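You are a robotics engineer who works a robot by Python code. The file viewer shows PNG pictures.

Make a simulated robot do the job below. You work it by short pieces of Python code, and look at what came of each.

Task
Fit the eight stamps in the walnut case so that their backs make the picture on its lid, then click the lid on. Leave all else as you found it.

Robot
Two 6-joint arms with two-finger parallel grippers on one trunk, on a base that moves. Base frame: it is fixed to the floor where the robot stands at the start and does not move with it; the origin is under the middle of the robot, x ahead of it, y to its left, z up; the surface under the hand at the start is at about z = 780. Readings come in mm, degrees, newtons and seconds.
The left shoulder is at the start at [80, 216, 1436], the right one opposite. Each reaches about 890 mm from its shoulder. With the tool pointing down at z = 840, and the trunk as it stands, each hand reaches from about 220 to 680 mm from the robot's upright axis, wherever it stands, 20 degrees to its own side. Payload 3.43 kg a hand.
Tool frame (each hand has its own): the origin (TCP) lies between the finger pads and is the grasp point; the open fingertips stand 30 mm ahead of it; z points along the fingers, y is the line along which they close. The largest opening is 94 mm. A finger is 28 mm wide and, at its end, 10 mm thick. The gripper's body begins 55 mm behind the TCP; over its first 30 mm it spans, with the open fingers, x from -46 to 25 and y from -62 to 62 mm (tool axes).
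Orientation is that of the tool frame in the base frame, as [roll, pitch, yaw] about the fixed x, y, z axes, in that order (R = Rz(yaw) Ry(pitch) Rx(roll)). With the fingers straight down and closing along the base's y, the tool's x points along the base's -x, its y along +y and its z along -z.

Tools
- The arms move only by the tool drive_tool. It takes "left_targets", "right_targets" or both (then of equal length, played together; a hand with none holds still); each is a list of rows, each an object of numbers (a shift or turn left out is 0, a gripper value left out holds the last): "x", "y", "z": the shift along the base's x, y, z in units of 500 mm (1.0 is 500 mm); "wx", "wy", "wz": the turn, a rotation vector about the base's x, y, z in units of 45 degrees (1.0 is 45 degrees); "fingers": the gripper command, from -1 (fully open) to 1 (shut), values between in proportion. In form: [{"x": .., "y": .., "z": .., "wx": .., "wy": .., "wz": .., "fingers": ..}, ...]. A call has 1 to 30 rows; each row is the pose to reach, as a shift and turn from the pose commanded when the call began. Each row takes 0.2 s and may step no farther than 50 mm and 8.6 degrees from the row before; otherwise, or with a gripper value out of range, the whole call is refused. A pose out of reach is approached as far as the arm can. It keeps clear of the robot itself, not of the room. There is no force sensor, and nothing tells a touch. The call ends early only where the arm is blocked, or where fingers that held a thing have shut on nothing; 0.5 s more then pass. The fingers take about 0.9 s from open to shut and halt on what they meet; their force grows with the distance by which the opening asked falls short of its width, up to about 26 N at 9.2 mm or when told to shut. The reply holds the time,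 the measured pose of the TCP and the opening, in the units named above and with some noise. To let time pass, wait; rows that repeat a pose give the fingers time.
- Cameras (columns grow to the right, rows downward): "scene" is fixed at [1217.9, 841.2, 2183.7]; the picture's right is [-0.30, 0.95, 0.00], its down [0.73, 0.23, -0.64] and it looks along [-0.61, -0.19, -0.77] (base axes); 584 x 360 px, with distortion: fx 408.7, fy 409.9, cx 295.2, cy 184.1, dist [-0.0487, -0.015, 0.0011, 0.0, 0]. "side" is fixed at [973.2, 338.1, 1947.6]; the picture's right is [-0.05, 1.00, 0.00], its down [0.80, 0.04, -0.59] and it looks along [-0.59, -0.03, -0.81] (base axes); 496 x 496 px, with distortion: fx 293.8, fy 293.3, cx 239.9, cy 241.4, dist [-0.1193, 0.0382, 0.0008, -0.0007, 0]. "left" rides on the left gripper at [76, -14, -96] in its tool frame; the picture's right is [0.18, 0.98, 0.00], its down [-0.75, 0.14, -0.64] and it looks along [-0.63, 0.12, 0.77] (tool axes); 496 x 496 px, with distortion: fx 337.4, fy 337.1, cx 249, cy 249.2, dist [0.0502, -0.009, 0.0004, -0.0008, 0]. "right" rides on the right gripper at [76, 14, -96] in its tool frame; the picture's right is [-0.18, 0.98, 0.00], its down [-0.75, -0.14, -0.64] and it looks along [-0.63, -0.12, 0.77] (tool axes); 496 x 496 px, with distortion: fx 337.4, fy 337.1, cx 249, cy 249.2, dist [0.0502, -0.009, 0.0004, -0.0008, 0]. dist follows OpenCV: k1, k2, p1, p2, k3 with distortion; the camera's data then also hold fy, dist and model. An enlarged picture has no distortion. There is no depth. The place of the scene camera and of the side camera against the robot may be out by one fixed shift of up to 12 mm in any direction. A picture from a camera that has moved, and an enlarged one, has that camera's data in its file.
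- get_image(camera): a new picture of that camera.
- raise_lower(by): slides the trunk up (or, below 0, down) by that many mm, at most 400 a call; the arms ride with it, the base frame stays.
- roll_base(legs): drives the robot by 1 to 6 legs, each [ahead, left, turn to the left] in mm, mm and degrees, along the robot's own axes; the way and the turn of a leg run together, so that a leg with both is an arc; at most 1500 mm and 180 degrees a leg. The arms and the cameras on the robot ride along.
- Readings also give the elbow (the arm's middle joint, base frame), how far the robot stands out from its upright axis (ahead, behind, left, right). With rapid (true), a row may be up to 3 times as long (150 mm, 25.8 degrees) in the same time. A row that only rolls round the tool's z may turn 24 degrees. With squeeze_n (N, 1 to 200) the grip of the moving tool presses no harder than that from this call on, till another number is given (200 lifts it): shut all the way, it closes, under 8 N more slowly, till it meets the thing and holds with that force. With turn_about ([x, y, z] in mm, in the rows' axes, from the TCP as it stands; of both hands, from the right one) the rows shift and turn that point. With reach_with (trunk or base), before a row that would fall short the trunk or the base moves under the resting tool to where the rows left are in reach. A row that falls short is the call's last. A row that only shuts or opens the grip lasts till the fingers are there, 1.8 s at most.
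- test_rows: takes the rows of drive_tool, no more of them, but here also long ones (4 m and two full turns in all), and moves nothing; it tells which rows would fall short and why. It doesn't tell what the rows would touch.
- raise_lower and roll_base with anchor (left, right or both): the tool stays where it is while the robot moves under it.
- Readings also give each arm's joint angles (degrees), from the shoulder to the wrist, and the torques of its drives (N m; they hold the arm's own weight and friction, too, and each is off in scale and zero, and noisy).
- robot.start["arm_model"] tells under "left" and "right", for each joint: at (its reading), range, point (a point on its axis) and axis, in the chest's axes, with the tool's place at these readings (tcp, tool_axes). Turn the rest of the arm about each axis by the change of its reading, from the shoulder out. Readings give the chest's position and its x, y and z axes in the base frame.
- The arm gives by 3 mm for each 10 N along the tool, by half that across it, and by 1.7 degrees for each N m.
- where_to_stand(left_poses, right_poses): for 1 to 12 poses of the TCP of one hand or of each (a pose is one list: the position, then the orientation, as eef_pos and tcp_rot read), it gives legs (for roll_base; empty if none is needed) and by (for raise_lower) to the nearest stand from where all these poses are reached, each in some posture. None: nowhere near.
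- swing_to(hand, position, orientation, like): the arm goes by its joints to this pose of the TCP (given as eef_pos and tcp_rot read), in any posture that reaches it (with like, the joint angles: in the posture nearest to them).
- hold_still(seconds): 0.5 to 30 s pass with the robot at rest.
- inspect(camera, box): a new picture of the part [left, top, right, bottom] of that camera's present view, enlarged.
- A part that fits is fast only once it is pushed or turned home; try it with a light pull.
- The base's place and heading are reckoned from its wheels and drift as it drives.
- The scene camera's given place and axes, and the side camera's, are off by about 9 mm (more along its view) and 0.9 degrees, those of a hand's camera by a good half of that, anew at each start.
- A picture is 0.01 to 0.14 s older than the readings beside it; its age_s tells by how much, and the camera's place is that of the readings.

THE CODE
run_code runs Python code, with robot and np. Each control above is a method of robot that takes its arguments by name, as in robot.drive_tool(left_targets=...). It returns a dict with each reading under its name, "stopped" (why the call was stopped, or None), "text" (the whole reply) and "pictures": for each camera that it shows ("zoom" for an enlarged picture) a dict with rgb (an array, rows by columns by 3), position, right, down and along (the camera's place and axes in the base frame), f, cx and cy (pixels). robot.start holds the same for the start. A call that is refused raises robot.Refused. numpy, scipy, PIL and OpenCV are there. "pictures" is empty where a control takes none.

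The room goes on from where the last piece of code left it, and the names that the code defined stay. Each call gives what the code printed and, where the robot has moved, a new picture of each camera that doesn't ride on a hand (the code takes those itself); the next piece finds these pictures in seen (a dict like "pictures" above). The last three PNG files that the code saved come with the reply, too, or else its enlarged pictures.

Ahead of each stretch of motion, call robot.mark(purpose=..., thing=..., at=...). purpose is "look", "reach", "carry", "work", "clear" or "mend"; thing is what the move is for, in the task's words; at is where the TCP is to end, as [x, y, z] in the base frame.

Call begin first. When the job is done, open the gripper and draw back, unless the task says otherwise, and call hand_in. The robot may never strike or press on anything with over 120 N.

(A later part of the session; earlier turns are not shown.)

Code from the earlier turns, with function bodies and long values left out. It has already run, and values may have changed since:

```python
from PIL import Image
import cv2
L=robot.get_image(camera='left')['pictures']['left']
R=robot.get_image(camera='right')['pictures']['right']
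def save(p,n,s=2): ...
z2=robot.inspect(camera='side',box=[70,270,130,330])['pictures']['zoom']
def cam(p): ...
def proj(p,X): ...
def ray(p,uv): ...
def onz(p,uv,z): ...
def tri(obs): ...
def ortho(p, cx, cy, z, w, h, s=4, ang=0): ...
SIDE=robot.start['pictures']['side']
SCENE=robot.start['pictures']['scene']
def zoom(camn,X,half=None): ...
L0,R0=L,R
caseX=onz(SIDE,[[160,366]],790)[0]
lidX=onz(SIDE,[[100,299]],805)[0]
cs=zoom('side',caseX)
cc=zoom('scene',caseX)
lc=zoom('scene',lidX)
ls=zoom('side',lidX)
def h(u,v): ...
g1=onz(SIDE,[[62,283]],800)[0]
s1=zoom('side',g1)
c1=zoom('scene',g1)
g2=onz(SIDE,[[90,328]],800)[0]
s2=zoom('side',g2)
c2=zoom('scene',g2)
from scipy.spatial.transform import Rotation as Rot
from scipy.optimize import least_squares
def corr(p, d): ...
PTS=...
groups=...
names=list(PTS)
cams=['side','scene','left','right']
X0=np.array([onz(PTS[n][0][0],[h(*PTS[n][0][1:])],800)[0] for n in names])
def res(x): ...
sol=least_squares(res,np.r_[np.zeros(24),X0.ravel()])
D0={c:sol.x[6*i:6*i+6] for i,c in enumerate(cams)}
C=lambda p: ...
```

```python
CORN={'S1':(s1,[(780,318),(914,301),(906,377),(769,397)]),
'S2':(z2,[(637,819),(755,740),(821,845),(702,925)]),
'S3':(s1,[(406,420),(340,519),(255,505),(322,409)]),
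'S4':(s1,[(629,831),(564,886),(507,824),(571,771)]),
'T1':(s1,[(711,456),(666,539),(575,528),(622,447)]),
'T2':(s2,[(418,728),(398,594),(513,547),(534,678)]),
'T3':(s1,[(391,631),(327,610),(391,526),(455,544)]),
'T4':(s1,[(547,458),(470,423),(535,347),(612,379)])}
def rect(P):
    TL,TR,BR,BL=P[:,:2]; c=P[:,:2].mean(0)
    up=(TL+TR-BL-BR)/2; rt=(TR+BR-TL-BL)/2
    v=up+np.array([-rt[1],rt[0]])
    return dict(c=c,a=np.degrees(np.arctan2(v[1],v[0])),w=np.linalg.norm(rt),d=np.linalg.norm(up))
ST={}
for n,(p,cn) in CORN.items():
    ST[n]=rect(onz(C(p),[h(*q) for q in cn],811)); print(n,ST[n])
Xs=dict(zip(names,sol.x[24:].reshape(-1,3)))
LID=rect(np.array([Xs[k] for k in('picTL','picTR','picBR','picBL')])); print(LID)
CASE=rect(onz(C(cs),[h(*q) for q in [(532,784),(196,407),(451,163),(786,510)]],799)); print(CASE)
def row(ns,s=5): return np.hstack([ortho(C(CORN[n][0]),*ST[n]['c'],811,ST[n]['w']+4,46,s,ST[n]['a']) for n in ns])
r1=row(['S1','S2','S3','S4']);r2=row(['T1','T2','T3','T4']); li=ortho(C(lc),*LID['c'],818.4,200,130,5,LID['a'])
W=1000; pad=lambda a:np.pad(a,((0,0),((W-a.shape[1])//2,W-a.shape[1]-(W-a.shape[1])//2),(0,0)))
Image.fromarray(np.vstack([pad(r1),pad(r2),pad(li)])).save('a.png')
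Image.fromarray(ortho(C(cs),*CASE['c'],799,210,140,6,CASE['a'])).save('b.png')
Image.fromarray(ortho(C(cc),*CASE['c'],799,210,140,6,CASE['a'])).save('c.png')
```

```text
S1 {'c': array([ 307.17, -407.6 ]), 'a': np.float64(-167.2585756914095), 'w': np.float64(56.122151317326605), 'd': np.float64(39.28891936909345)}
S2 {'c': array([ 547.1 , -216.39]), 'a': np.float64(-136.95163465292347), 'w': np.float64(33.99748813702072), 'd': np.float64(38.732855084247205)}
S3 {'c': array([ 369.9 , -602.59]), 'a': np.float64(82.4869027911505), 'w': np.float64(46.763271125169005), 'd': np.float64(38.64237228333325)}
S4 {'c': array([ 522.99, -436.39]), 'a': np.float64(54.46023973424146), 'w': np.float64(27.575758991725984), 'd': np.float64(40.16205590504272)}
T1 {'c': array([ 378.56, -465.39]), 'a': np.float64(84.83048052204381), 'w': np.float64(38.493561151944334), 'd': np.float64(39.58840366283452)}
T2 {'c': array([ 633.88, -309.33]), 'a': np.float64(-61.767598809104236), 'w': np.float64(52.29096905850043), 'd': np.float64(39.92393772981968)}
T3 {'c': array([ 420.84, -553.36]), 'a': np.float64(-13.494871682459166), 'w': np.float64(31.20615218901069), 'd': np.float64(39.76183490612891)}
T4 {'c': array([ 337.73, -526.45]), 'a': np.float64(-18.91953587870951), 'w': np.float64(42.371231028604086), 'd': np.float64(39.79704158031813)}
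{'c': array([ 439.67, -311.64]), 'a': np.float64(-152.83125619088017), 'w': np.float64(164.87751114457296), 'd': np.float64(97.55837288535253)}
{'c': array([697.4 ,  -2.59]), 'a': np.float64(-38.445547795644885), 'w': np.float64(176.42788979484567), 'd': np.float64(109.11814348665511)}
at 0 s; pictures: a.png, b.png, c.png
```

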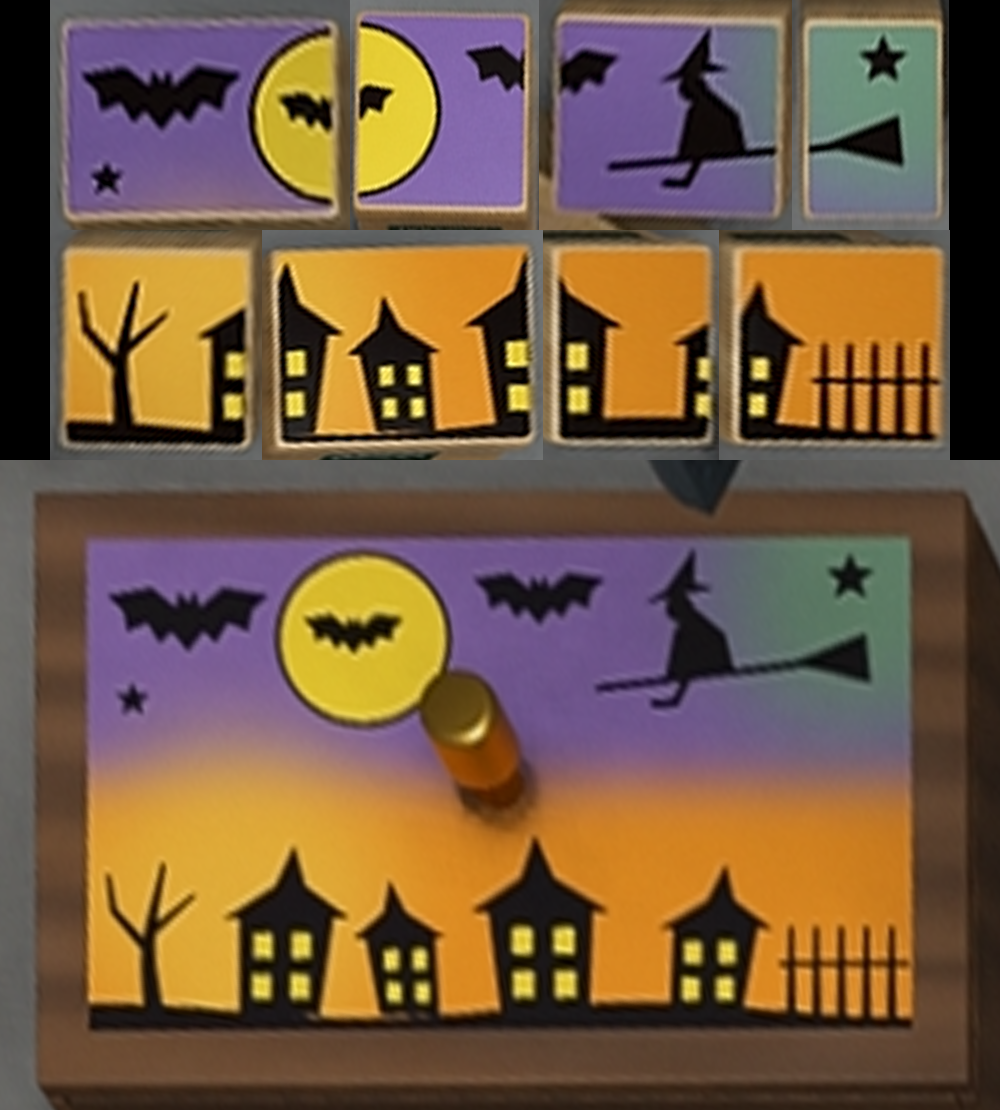

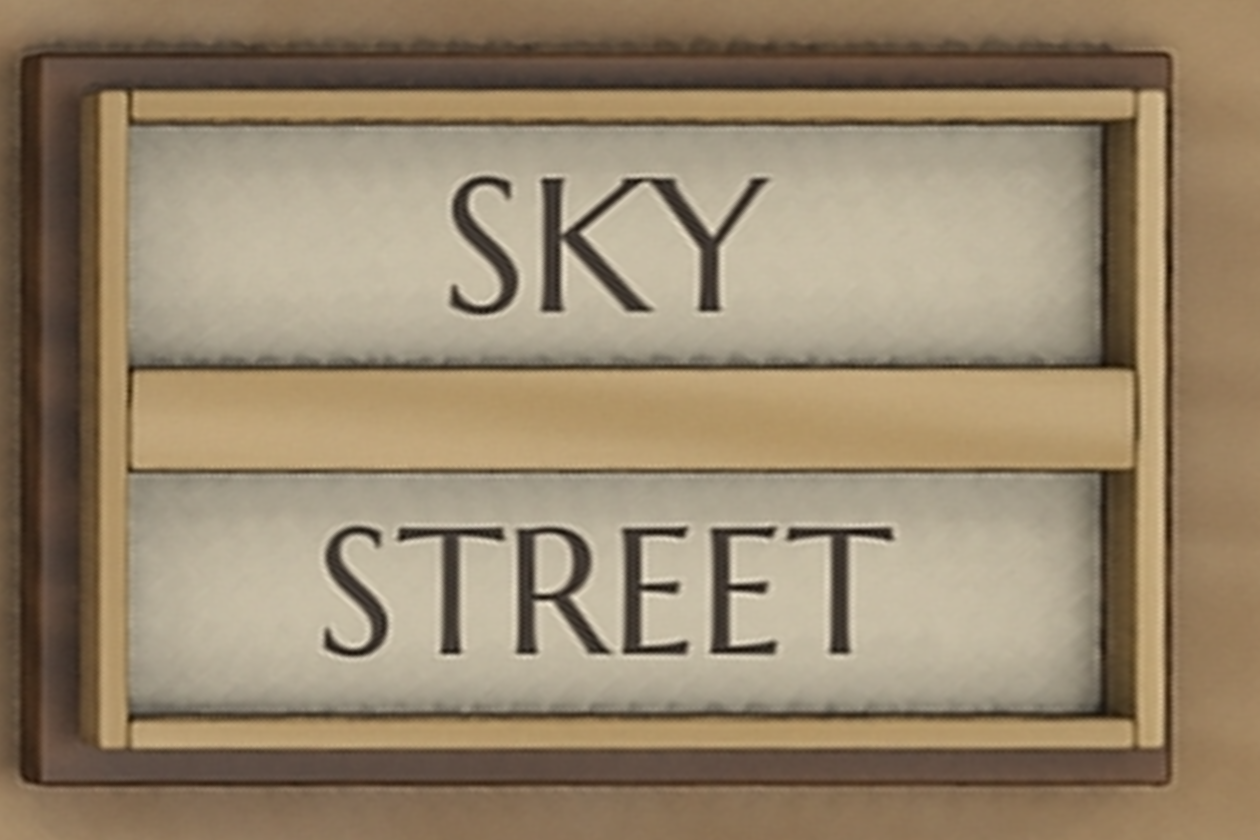

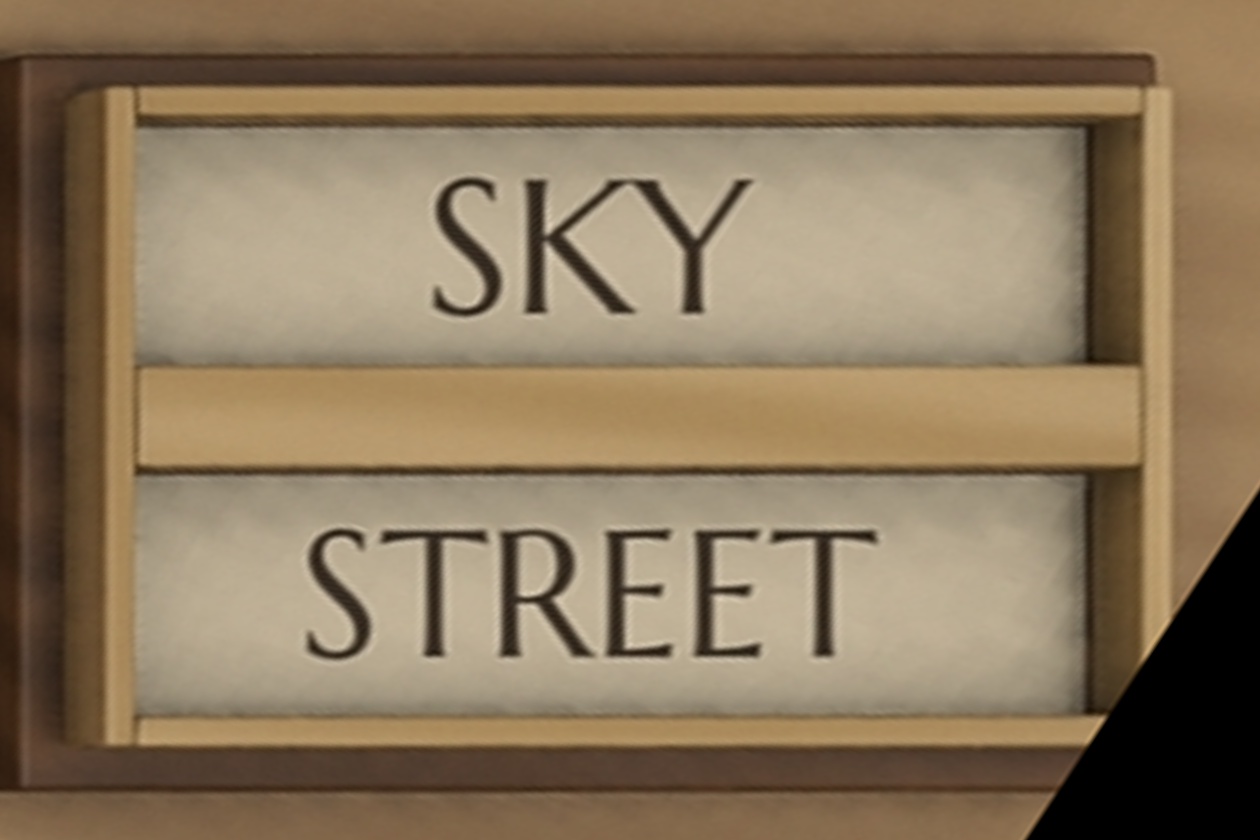

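```python
def crop(p,u,v,r,s):
    im=Image.fromarray(p['rgb']).crop((u-r,v-r,u+r,v+r)).resize((2*r*s,2*r*s),Image.BICUBIC); return np.array(im)
def plane(p,O,ex,ey,w,hh,s):
    u,v=np.meshgrid(np.arange(int(w*s)),np.arange(int(hh*s)))
    X=np.array(O)+((u-w*s/2)/s).reshape(-1,1)*np.array(ex)-((v-hh*s/2)/s).reshape(-1,1)*np.array(ey)
    q=proj(p,X).astype(np.float32)
    return cv2.remap(p['rgb'],q[:,0].reshape(u.shape),q[:,1].reshape(u.shape),cv2.INTER_CUBIC)
Rz1=robot.inspect(camera='right',box=[155,185,245,275])['pictures']['zoom']; Rz1['cam']='right'
Rz2=robot.inspect(camera='right',box=[260,90,350,180])['pictures']['zoom']; Rz2['cam']='right'
save(Rz1,'a.png');save(Rz2,'b.png')
Image.fromarray(np.vstack([np.hstack([crop(s2,215,390,60,4),crop(s1,140,240,60,4)]),np.hstack([crop(lc,520,250,60,4),crop(c1,220,120,60,4)])])).save('c.png')
```

```text
at 0 s; pictures: a.png, b.png, c.png
```

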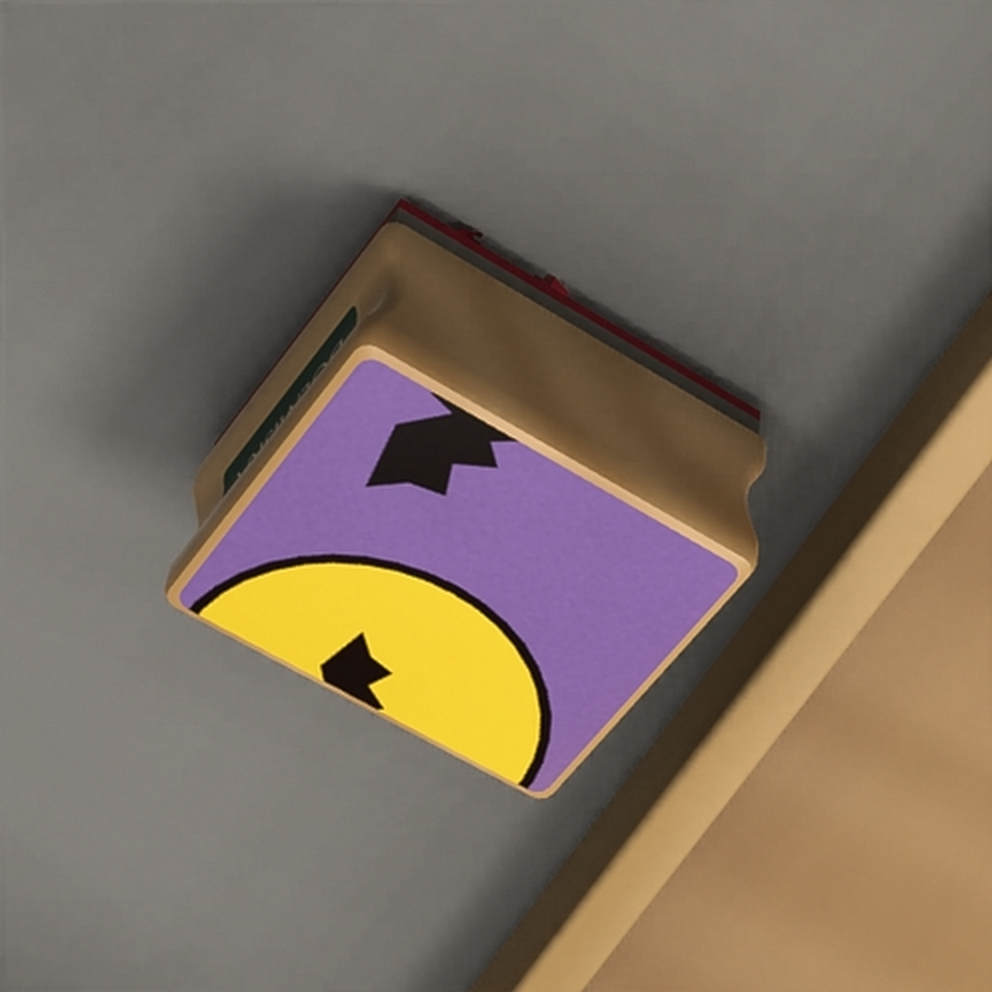

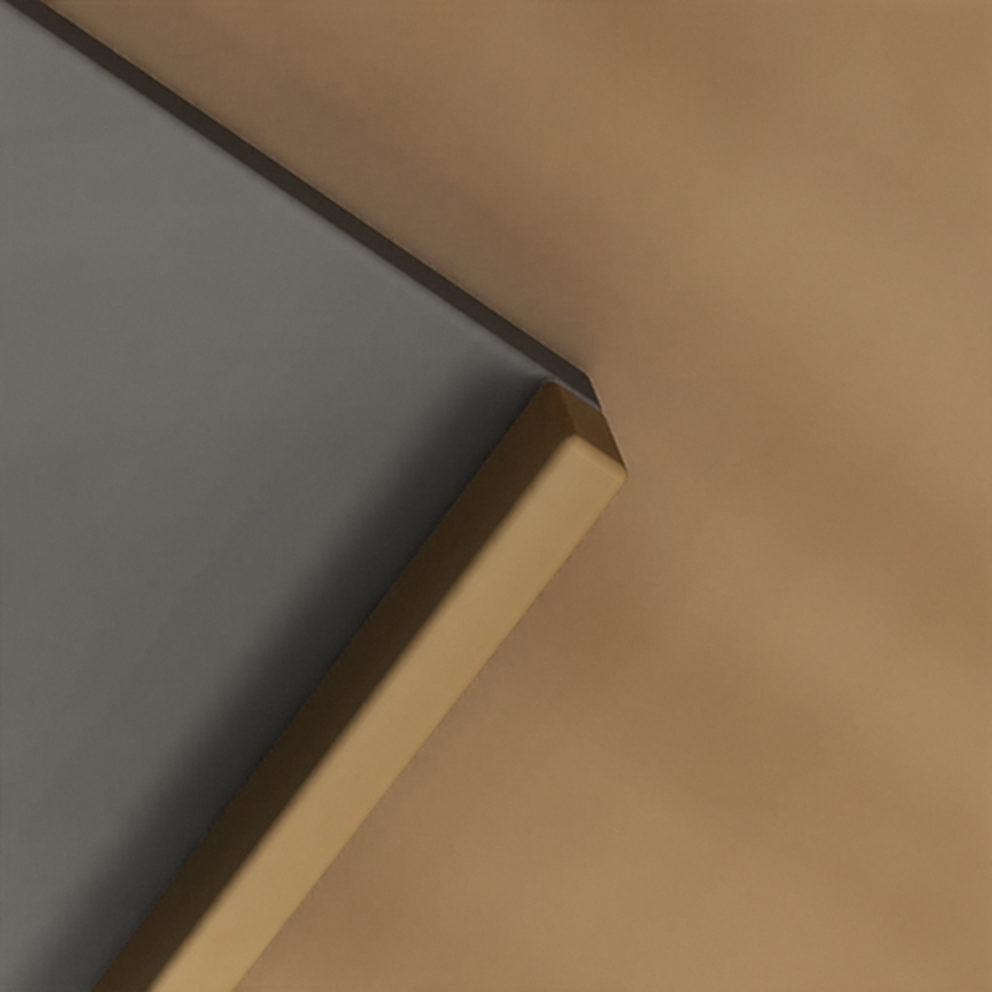

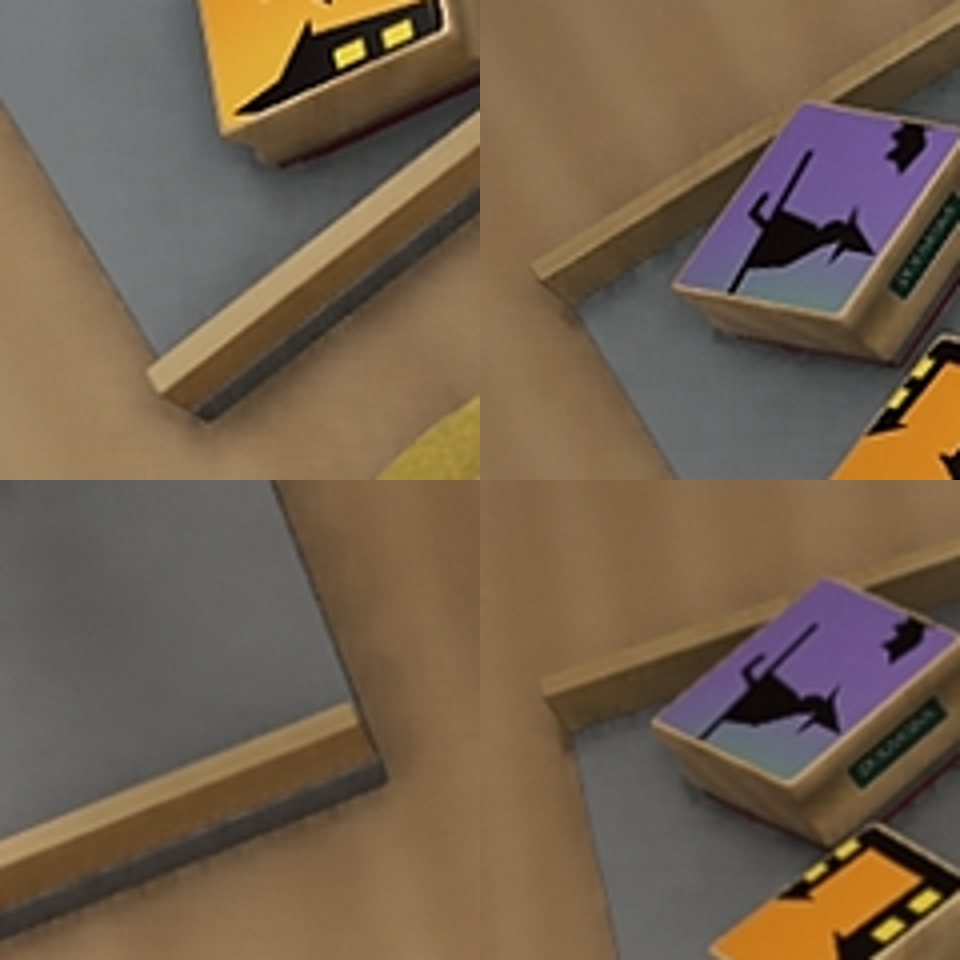

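```python
def zalong(p,uv,xy):
    c,v=ray(p,uv);v=v[0]; t=np.dot(np.array(xy)-c[:2],v[:2])/np.dot(v[:2],v[:2]); return c[2]+t*v[2]
P=onz(C(Rz2),[h(603,410)],788.6)[0]; print(P,zalong(C(Rz2),h(588,372),P[:2]),zalong(C(Rz2),h(628,474),P[:2]))
r=rect(onz(C(Rz1),[h(*q) for q in [(158,600),(360,338),(758,565),(545,805)]],811)); print(r)
def ax(a): return np.array([np.cos(np.radians(a)),np.sin(np.radians(a)),0])
O=np.r_[r['c'],800]+ax(r['a']-90)*r['w']/2
Image.fromarray(np.hstack([plane(C(Rz1),O,ax(r['a']),[0,0,1],50,50,12),ortho(C(Rz1),*r['c'],811,50,50,12,r['a'])])).save('a.png')
print('rail L',onz(C(Rz1),[h(515,991),h(991,355)],800))
print('rail R',onz(C(s1),[h(191,501),h(868,80)],800))
# arm model
AM=robot.start['arm_model']['right']
def fk(q,chest=np.array([0,0,1435.7])):
    T=np.eye(4)
    for i in range(7):
        a=np.array(AM['axis'][i]); 
        if not a.any(): continue
        Rm=Rot.from_rotvec(a/np.linalg.norm(a)*np.radians(q[i]-AM['at'][i])).as_matrix(); p=np.array(AM['point'][i])
        M=np.eye(4);M[:3,:3]=Rm;M[:3,3]=p-Rm@p;T=T@M
    return T[:3,:3]@np.array(AM['tcp'])+T[:3,3]+chest, T[:3,:3]@np.array(AM['tool_axes']).T
def planar(r,z,cz=1435.7):
    s=least_squares(lambda x:(lambda p:[p[0]-79.7-r,p[2]-z])(fk([0,x[0],0,x[1],0,-x[0]-x[1],0],np.array([0,0,cz]))[0]),[20,70])
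    return s.x.round(0),round(s.x.sum()),round(s.cost,1)
for cz in (1436,1380,1330):
  for z in (830,920):
    print(cz,z,[(r,)+planar(r,z,cz) for r in (330,450,520,560,600)])
```

```text
[471.68 -96.58 788.6 ] 780.7587651916921 801.0656999115054
{'c': array([ 547.97, -217.32]), 'a': np.float64(-137.7229064170051), 'w': np.float64(34.625043817619215), 'd': np.float64(39.78894733622849)}
rail L [[ 606.91 -230.03  800.  ]
 [ 540.6  -168.49  800.  ]]
rail R [[ 384.17 -662.52  800.  ]
 [ 159.68 -454.83  800.  ]]
1436 830 [(330, array([-4., 94.]), 90, np.float64(0.0)), (450, array([16., 69.]), 85, np.float64(0.0)), (520, array([31., 45.]), 76, np.float64(0.0)), (560, array([49., 12.]), 61, np.float64(11.6)), (600, array([50., 12.]), 63, np.float64(711.2))]
1436 920 [(330, array([ -4., 110.]), 106, np.float64(0.0)), (450, array([15., 86.]), 102, np.float64(0.0)), (520, array([28., 68.]), 95, np.float64(0.0)), (560, array([36., 54.]), 90, np.float64(0.0)), (600, array([48., 30.]), 79, np.float64(0.0))]
1380 830 [(330, array([ -4., 104.]), 100, np.float64(0.0)), (450, array([15., 81.]), 96, np.float64(0.0)), (520, array([28., 61.]), 89, np.float64(0.0)), (560, array([38., 44.]), 82, np.float64(0.0)), (600, array([54., 12.]), 67, np.float64(33.2))]
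1380 920 [(330, array([ -1., 118.]), 116, np.float64(0.0)), (450, array([17., 94.]), 111, np.float64(0.0)), (520, array([28., 77.]), 105, np.float64(0.0)), (560, array([36., 64.]), 100, np.float64(0.0)), (600, array([45., 48.]), 92, np.float64(0.0))]
1330 830 [(330, array([ -3., 112.]), 109, np.float64(0.0)), (450, array([16., 89.]), 105, np.float64(0.0)), (520, array([28., 71.]), 98, np.float64(0.0)), (560, array([36., 57.]), 93, np.float64(0.0)), (600, array([47., 37.]), 83, np.float64(0.0))]
1330 920 [(330, array([  2., 124.]), 126, np.float64(0.0)), (450, array([ 19., 100.]), 120, np.float64(0.0)), (520, array([30., 83.]), 113, np.float64(0.0)), (560, array([37., 71.]), 108, np.float64(0.0)), (600, array([45., 57.]), 101, np.float64(0.0))]
at 0 s; pictures: a.png
```

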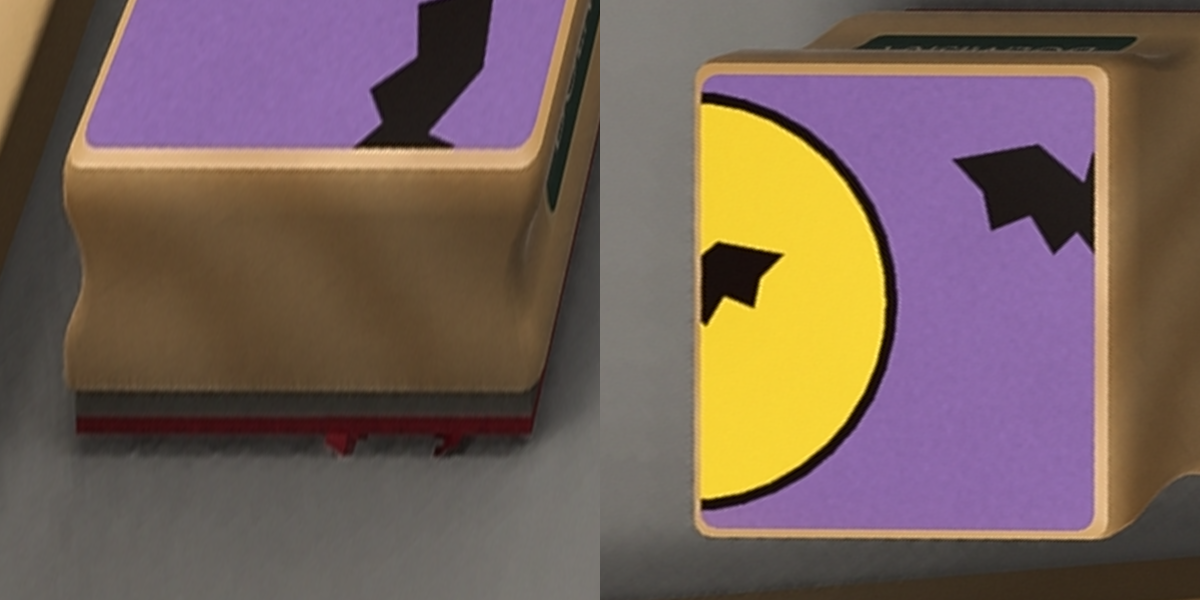

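```python
b1=robot.inspect(camera='side',box=[90,100,320,330])['pictures']['zoom']; b1['cam']='side'
b2=robot.inspect(camera='scene',box=[60,60,400,350])['pictures']['zoom']; b2['cam']='scene'
def draw(p,polys,n,s=2,col=(255,0,0)):
    im=cv2.resize(p['rgb'],None,fx=s,fy=s,interpolation=cv2.INTER_CUBIC)
    for P in polys:
        q=(proj(p,P)+.5)*s-.5
        cv2.polylines(im,[np.round(q*16).astype(np.int32)],False,col,1,cv2.LINE_AA,4)
    if n: Image.fromarray(im).save(n)
    return im
circ=lambda x,y,z,r:[[x+r*np.cos(t),y+r*np.sin(t),z] for t in np.linspace(0,2*np.pi,50)]
pl=[circ(0,0,780,100),circ(0,0,780,200),circ(0,0,100,330),circ(190,135,100,330)]
draw(C(b1),pl,'a.png');draw(C(b2),pl,'b.png')
poses=[[*ST[n]['c'],830,180,0,ST[n]['a']+s] for n,s in [('S1',-90),('S2',-90),('S3',90),('S4',90),('T1',90),('T2',-90),('T3',-90),('T4',-90)]]+[[754,22,830,180,0,-128],[754,22,830,180,0,52]]
print(robot.where_to_stand(right_poses=[[float(x) for x in p] for p in poses])['text'])
```

```text
legs: [[150.0, 75.0, 0.0], [0.0, 0.0, 15.0]]
by: -100.0
at 0 s; pictures: scene, side, a.png, b.png
```

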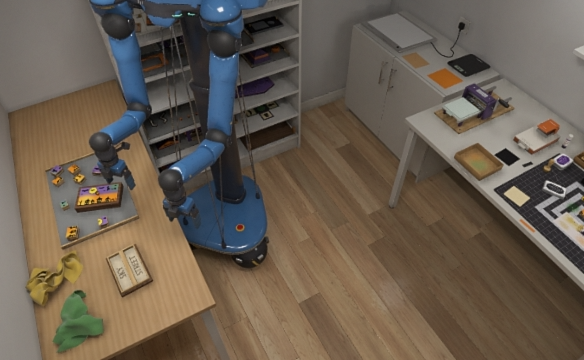

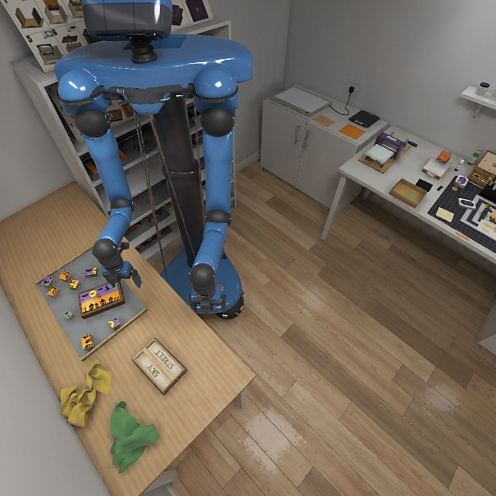

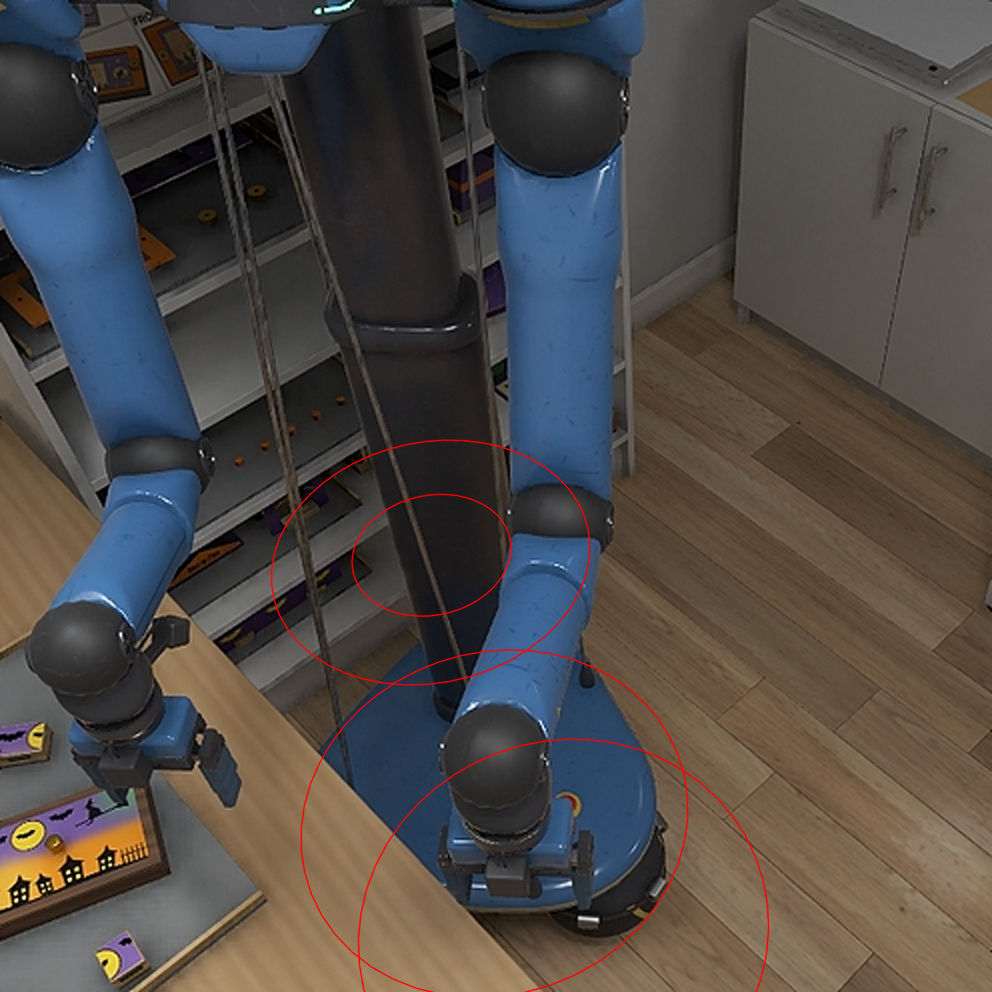

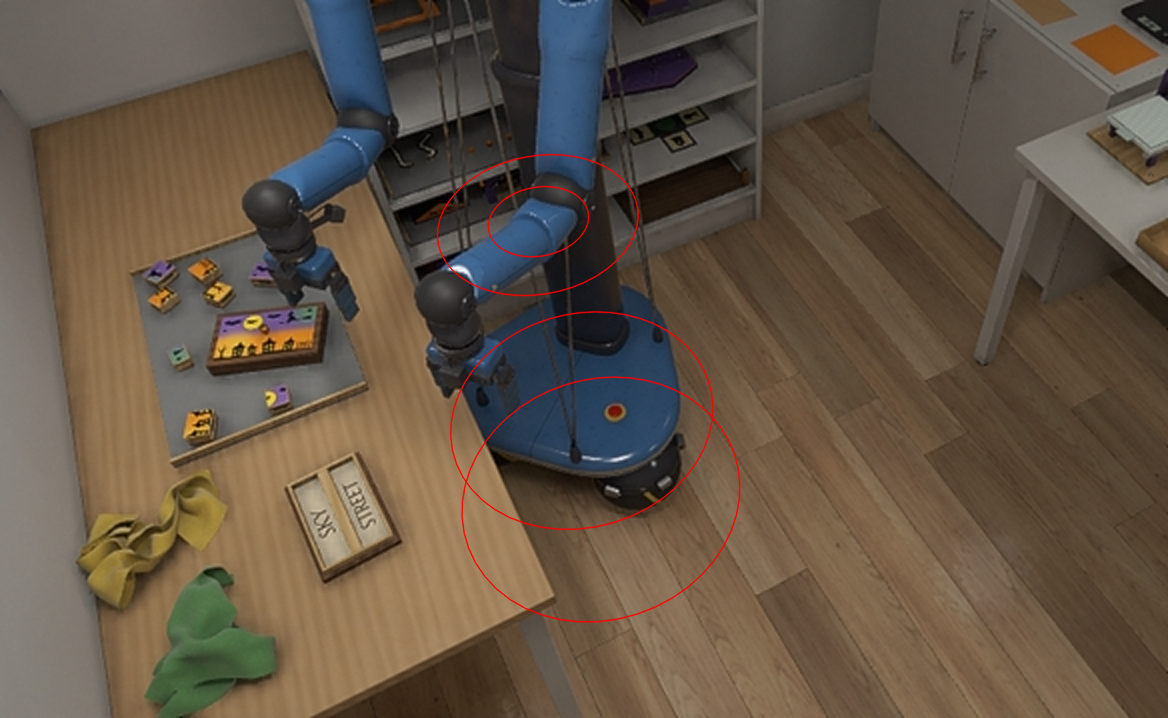

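```python
import time
t=time.time(); rr=[robot.get_image(camera='right') for i in range(10)]; print(time.time()-t)
print(rr[0].keys()); print(rr[0]['text'])
print(np.array([np.r_[r['pictures']['right']['position'],r['pictures']['right']['along']*100] for r in rr]))
Rz3=robot.inspect(camera='right',box=[0,0,260,260])['pictures']['zoom']; Rz3['cam']='right'
Rf1=robot.inspect(camera='right',box=[60,180,180,300])['pictures']['zoom']
Rf2=robot.inspect(camera='right',box=[330,135,450,255])['pictures']['zoom']
print({k:v for k,v in Rz3.items() if k!='rgb'})
save(Rz3,'a.png');save(Rf1,'b.png');save(Rf2,'c.png')
```

```text
3.030517816543579
dict_keys(['stopped', 'text', 'taken', 'pictures'])
taken
[[ 360.8  -130.7  1069.     63.06  -11.8   -76.71]
 [ 360.8  -130.7  1069.     63.06  -11.8   -76.71]
 [ 360.8  -130.7  1069.     63.06  -11.8   -76.71]
 [ 360.8  -130.7  1069.     63.06  -11.8   -76.71]
 [ 360.8  -130.7  1069.     63.06  -11.8   -76.71]
 [ 360.8  -130.7  1069.     63.06  -11.8   -76.71]
 [ 360.8  -130.7  1069.     63.06  -11.8   -76.71]
 [ 360.8  -130.7  1069.     63.06  -11.8   -76.71]
 [ 360.8  -130.7  1069.     63.06  -11.8   -76.71]
 [ 360.8  -130.7  1069.     63.06  -11.8   -76.71]]
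{'position': array([ 360.8, -130.7, 1069. ]), 'right': array([ 0.18,  0.98, -0.  ]), 'down': array([ 0.75, -0.14,  0.64]), 'along': array([ 0.63, -0.12, -0.77]), 'f': 658.1, 'cx': 474.0, 'cy': 474.9, 'age_s': 0.026, 'cam': 'right'}
at 0 s; pictures: a.png, b.png, c.png
```

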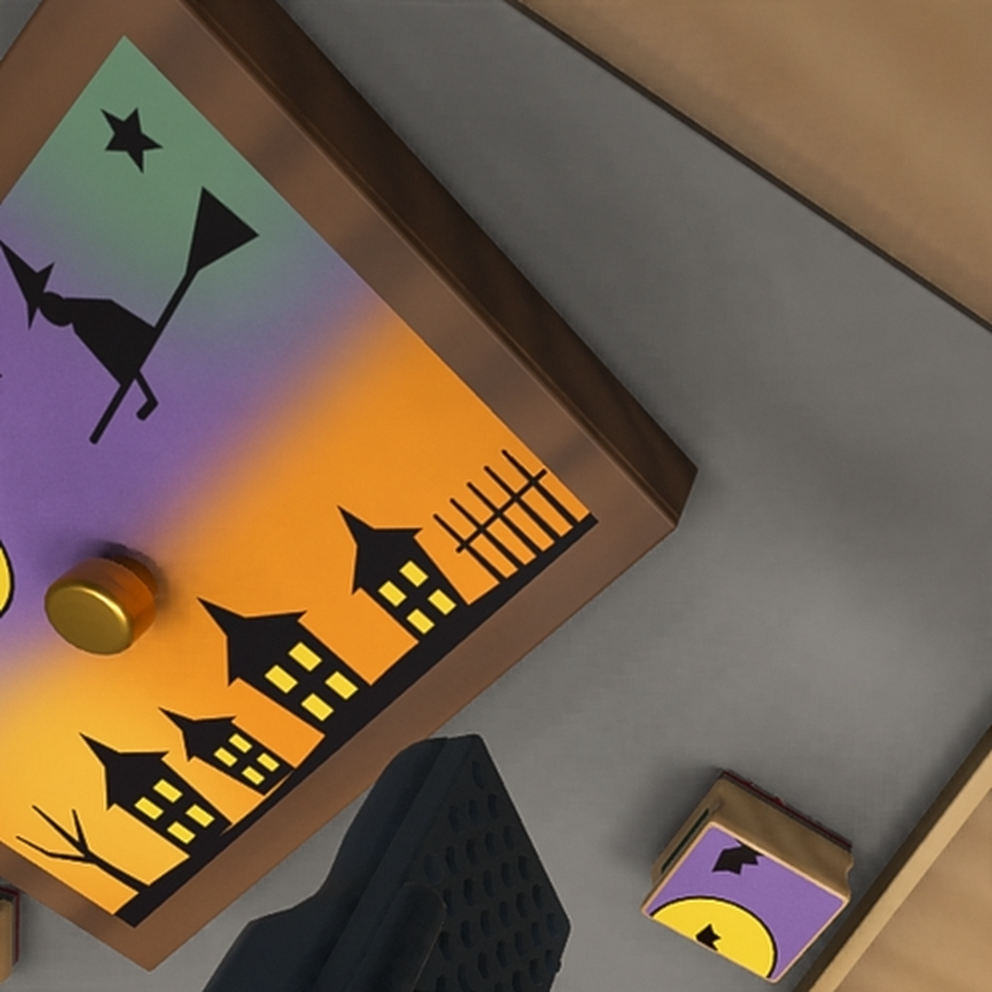

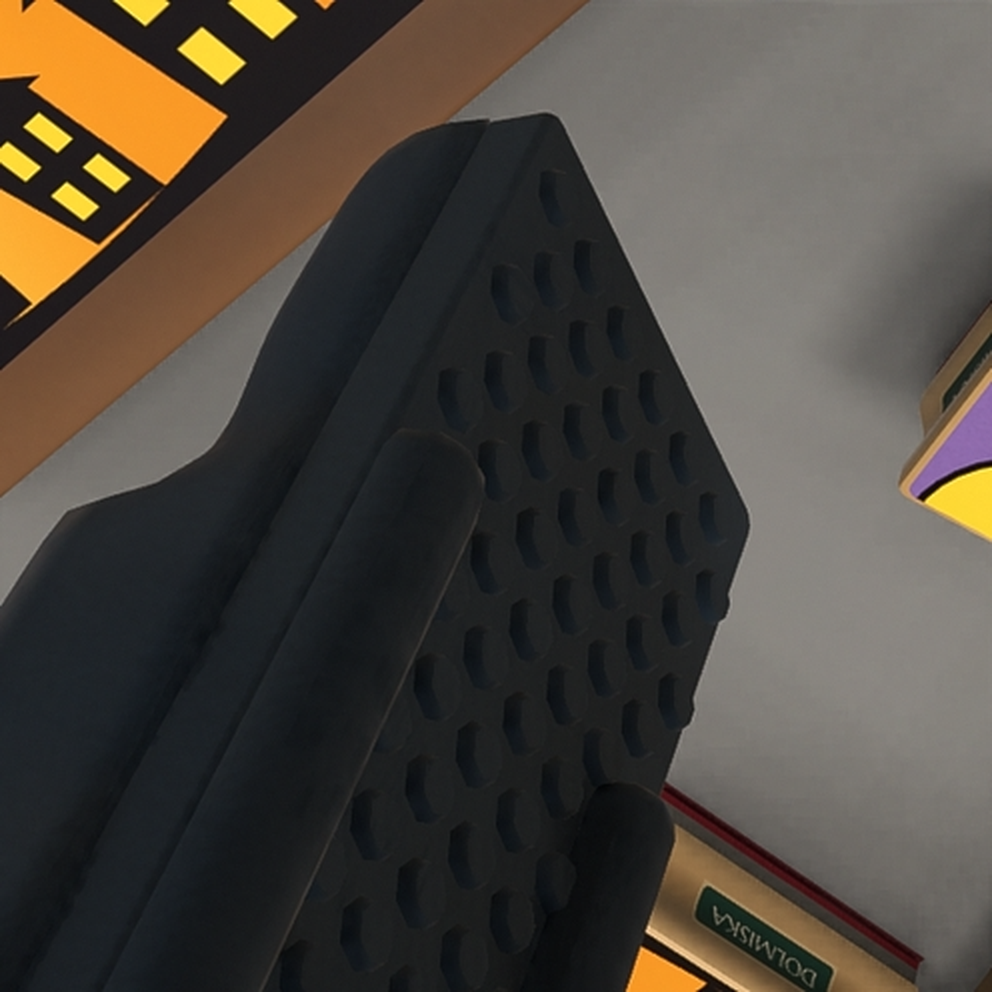

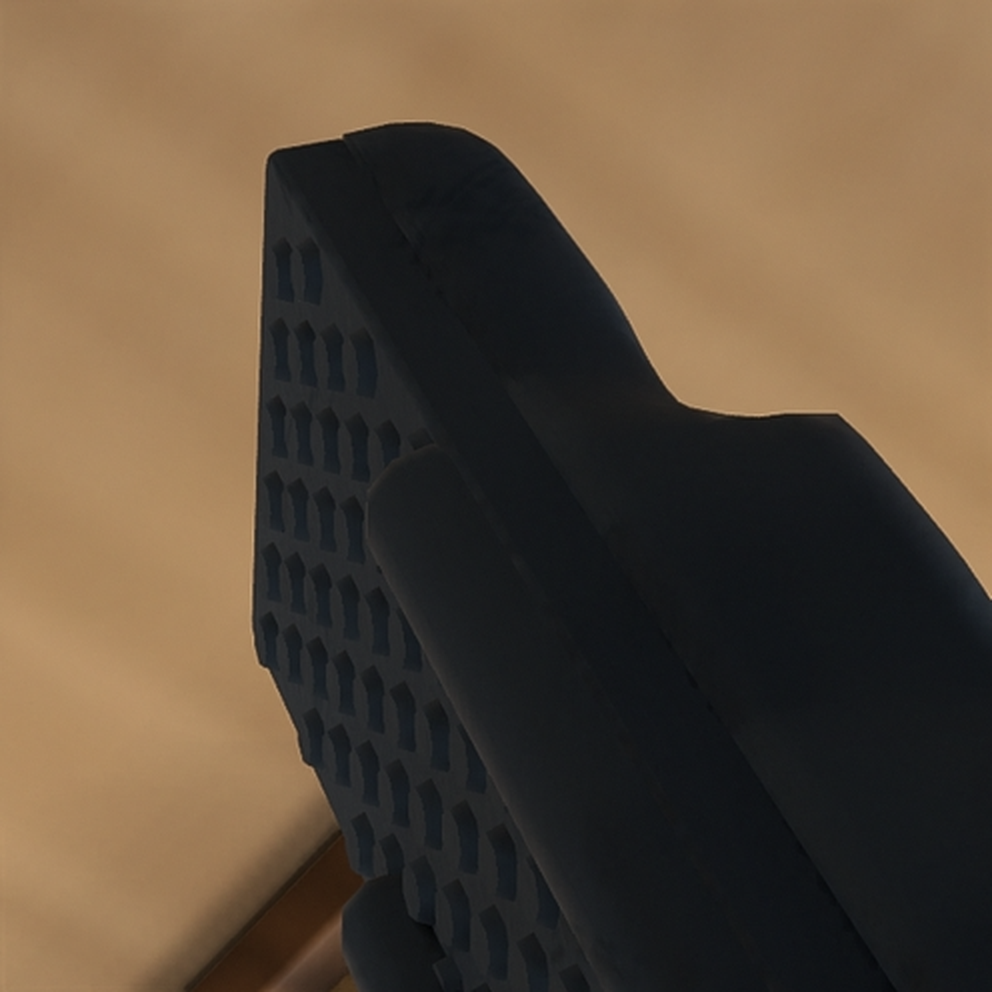

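```python
tcp0=np.array([437.,-145.7,972.])
for p,pts in ((Rf1,[(553,112),(751,520),(400,130)]),(Rf2,[(269,152),(252,640),(470,112)])):
    print(onz(p,[h(*q) for q in pts],942)-tcp0)
robot.mark(purpose='reach',thing='the stamps and the walnut case',at=[627,-11,972])
r=robot.roll_base(legs=[[190,135,0]])
print(r['text'])
R1=robot.get_image(camera='right')['pictures']['right']; R1['cam']='right'; save(R1,'a.png'); rd1=r
```

```text
[[-12.03 -49.91 -30.  ]
 [ 15.73 -49.71 -30.  ]
 [-12.48 -58.21 -30.  ]]
[[-12.09  48.21 -30.  ]
 [ 16.2   48.01 -30.  ]
 [-12.38  57.5  -30.  ]]
time: 2.5
left_eef_pos: [720.0, 330.3, 987.4]
left_tcp_rot: [179.9, 0.0, 180.0]
left_grip_width: 94.2
left_joint angles: [-2.7, 17.5, 0.0, 95.5, 0.0, -113.0, 2.7]
left_joint torques: [0.04, 14.19, 0.14, 7.46, -0.08, 0.05, -0.07]
left_elbow: [412.9, 347.1, 1103.4]
right_eef_pos: [625.9, -9.4, 972.8]
right_tcp_rot: [-180.0, 0.1, -179.9]
right_grip_width: 93.9
right_joint angles: [-11.1, 3.7, 0.0, 111.3, 0.0, -114.9, 11.1]
right_joint torques: [0.16, 13.88, 0.27, 7.91, 0.0, 0.17, -0.03]
right_elbow: [330.6, -66.2, 1080.0]
trunk travel left (down, up): [-768.0, 72.0]
robot x, y, heading: [192.6, 137.0, -0.3]
stands out: [576.0, 378.0, 380.0, 380.0]
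chest position: [189.1, 135.4, 1436.3]
chest axes: [[1.0, -0.0002, 0.0009], [0.0002, 1.0, 0.0005], [-0.0009, -0.0005, 1.0]]
at 3 s; pictures: scene, side, a.png
```

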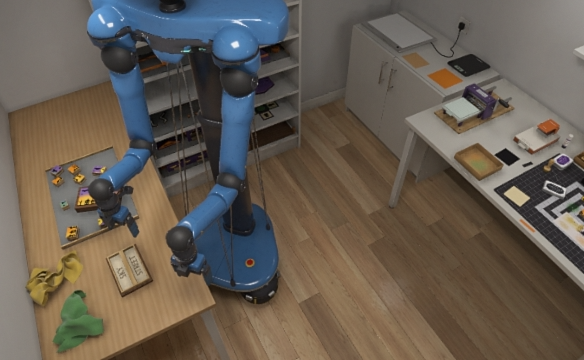

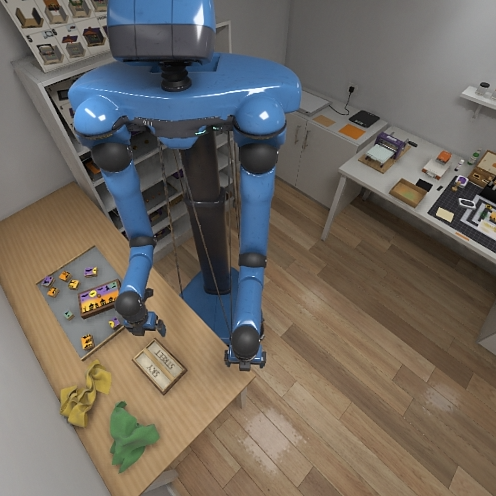

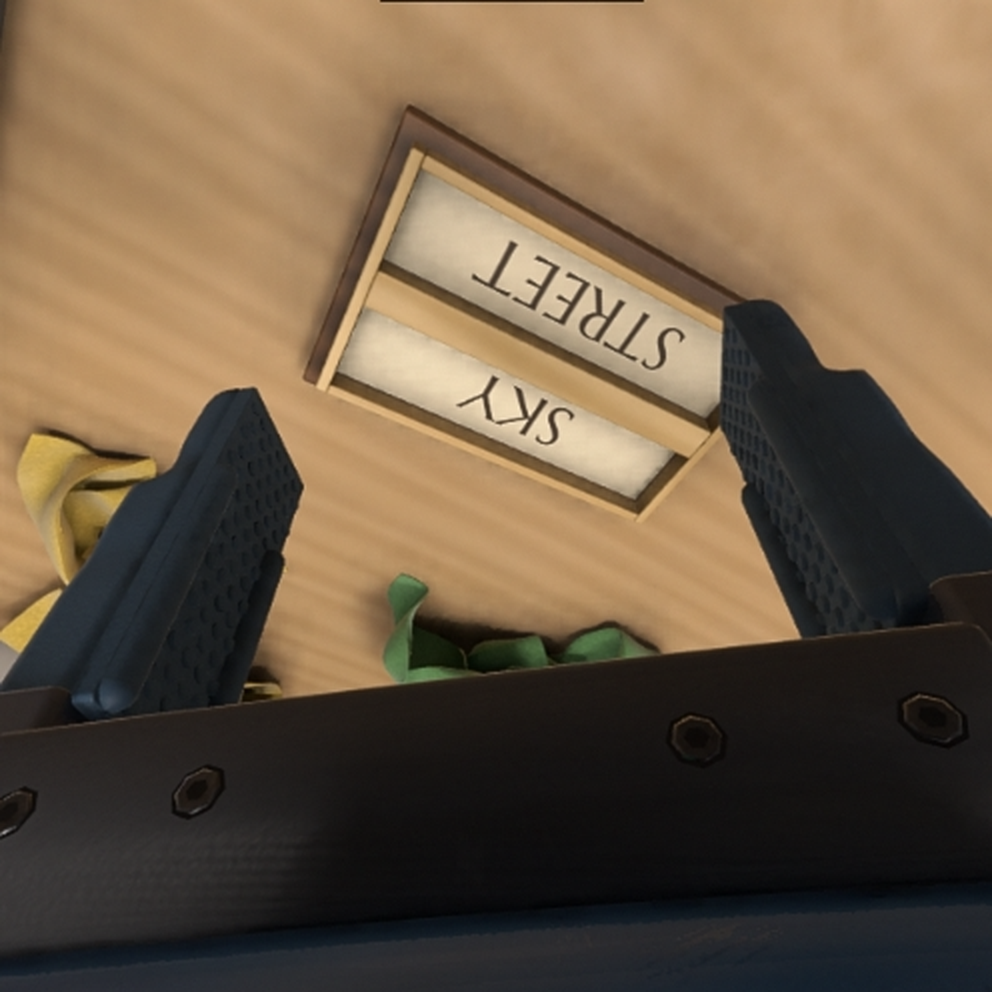

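```python
VIEWS=[]
cmd=dict(p=np.array([626.,-9.4,972.8]),psi=180.0,f=-1.0)
LOG=[]
def Rtool(psi): return Rot.from_euler('xyz',[180,0,psi],degrees=True).as_matrix()
last=rd1
def snap(boxes=(),tag=''):
    v=dict(id=len(VIEWS),tag=tag,cmd=(cmd['p'].copy(),cmd['psi']),pos=np.array(last['right_eef_pos']),rot=np.array(last['right_tcp_rot']),w=last['right_grip_width'],pics=[])
    VIEWS.append(v)
    p=robot.get_image(camera='right')['pictures']['right']; p['cam']='right';p['view']=v['id']; v['full']=p
    for b in boxes: more(b)
    return v
def more(b):
    v=VIEWS[-1]; p=robot.inspect(camera='right',box=[int(x) for x in b])['pictures']['zoom']; p['cam']='right';p['view']=v['id']; v['pics'].append(p); return p
def fcmd(w): return float(np.clip(1-2*w/94.,-1,1))
def mkrows(P):
    return [dict(x=float((q[0]-cmd['p'][0])/500),y=float((q[1]-cmd['p'][1])/500),z=float((q[2]-cmd['p'][2])/500),wz=float((q[3]-cmd['psi'])/45),fingers=float(np.clip(q[4],-1,1))) for q in P]
def play(P,**kw):
    global last
    r=robot.drive_tool(right_targets=mkrows(P),**kw); q=P[-1]
    cmd.update(p=np.array(q[:3],float),psi=float(q[3]),f=float(q[4])); last=r
    LOG.append((cmd['p'].copy(),cmd['psi'],r))
    print('rows',len(P),'stopped',r['stopped'],'cmd',cmd['p'],round(cmd['psi'],2),'err',np.array(r['right_eef_pos'])-cmd['p'],r['right_tcp_rot'],'w',r['right_grip_width'],'\n   q',r['right_joint angles'],'tq',r['right_joint torques'],'chest',r['chest position'])
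    return r
def curve(goal,psi,f=None,ztop=None,vmax=42,wmax=8.0,nmin=3):
    # smooth path that leaves and arrives upright: Bezier with inner points at height ztop
    a=cmd['p'];b=np.array(goal,float); f=cmd['f'] if f is None else f
    z1,z2=(ztop,ztop) if np.isscalar(ztop) else ztop
    cp=np.array([np.r_[a,cmd['psi'],cmd['f']],np.r_[a[:2],z1,cmd['psi'],cmd['f']],np.r_[a[:2],z1,cmd['psi'],cmd['f']],np.r_[b[:2],z2,psi,f],np.r_[b[:2],z2,psi,f],np.r_[b,psi,f]])
    from math import comb
    t=np.linspace(0,1,2001)[:,None]; Q=sum(comb(5,i)*t**i*(1-t)**(5-i)*cp[i] for i in range(6))
    d=np.diff(Q,axis=0); s=np.r_[0,np.cumsum(np.maximum(np.linalg.norm(d[:,:3],axis=1)/vmax,abs(d[:,3])/wmax))]
    n=nmin
    while True:
        k=np.arange(n); w=np.minimum(1,np.minimum(k+1,n-k)/3.)
        if w.sum()>=s[-1]: break
        n+=1
    ss=np.cumsum(w)/w.sum()*s[-1]
    return np.array([np.interp(ss,s,Q[:,j]) for j in range(5)]).T
v=snap([(140,40,380,280),(140,40,280,180),(240,130,380,270),(140,110,280,250)],'case0')
P=curve([*ST['S4']['c'],880],ST['S4']['a']+90,fcmd(54),ztop=(972,920))
print(P)
print(robot.test_rows(right_targets=mkrows(P))['text'])
```

```text
[[ 623.04  -21.68  970.85  178.98   -0.98]
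 [ 617.06  -46.45  967.67  176.92   -0.93]
 [ 608.1   -83.62  962.98  173.82   -0.85]
 [ 599.13 -120.78  958.25  170.73   -0.78]
 [ 590.17 -157.93  953.46  167.64   -0.7 ]
 [ 581.21 -195.07  948.55  164.55   -0.63]
 [ 572.25 -232.19  943.49  161.46   -0.56]
 [ 563.31 -269.28  938.19  158.37   -0.48]
 [ 554.37 -306.32  932.54  155.29   -0.41]
 [ 545.46 -343.27  926.29  152.21   -0.33]
 [ 536.59 -380.01  918.88  149.15   -0.26]
 [ 527.92 -415.95  908.21  146.16   -0.19]
 [ 523.34 -434.95  892.68  144.58   -0.15]
 [ 522.99 -436.39  880.    144.46   -0.15]]
every row is in reach
at 3 s; pictures: scene, side, 040_zoom.png, 041_zoom.png, 042_zoom.png
```

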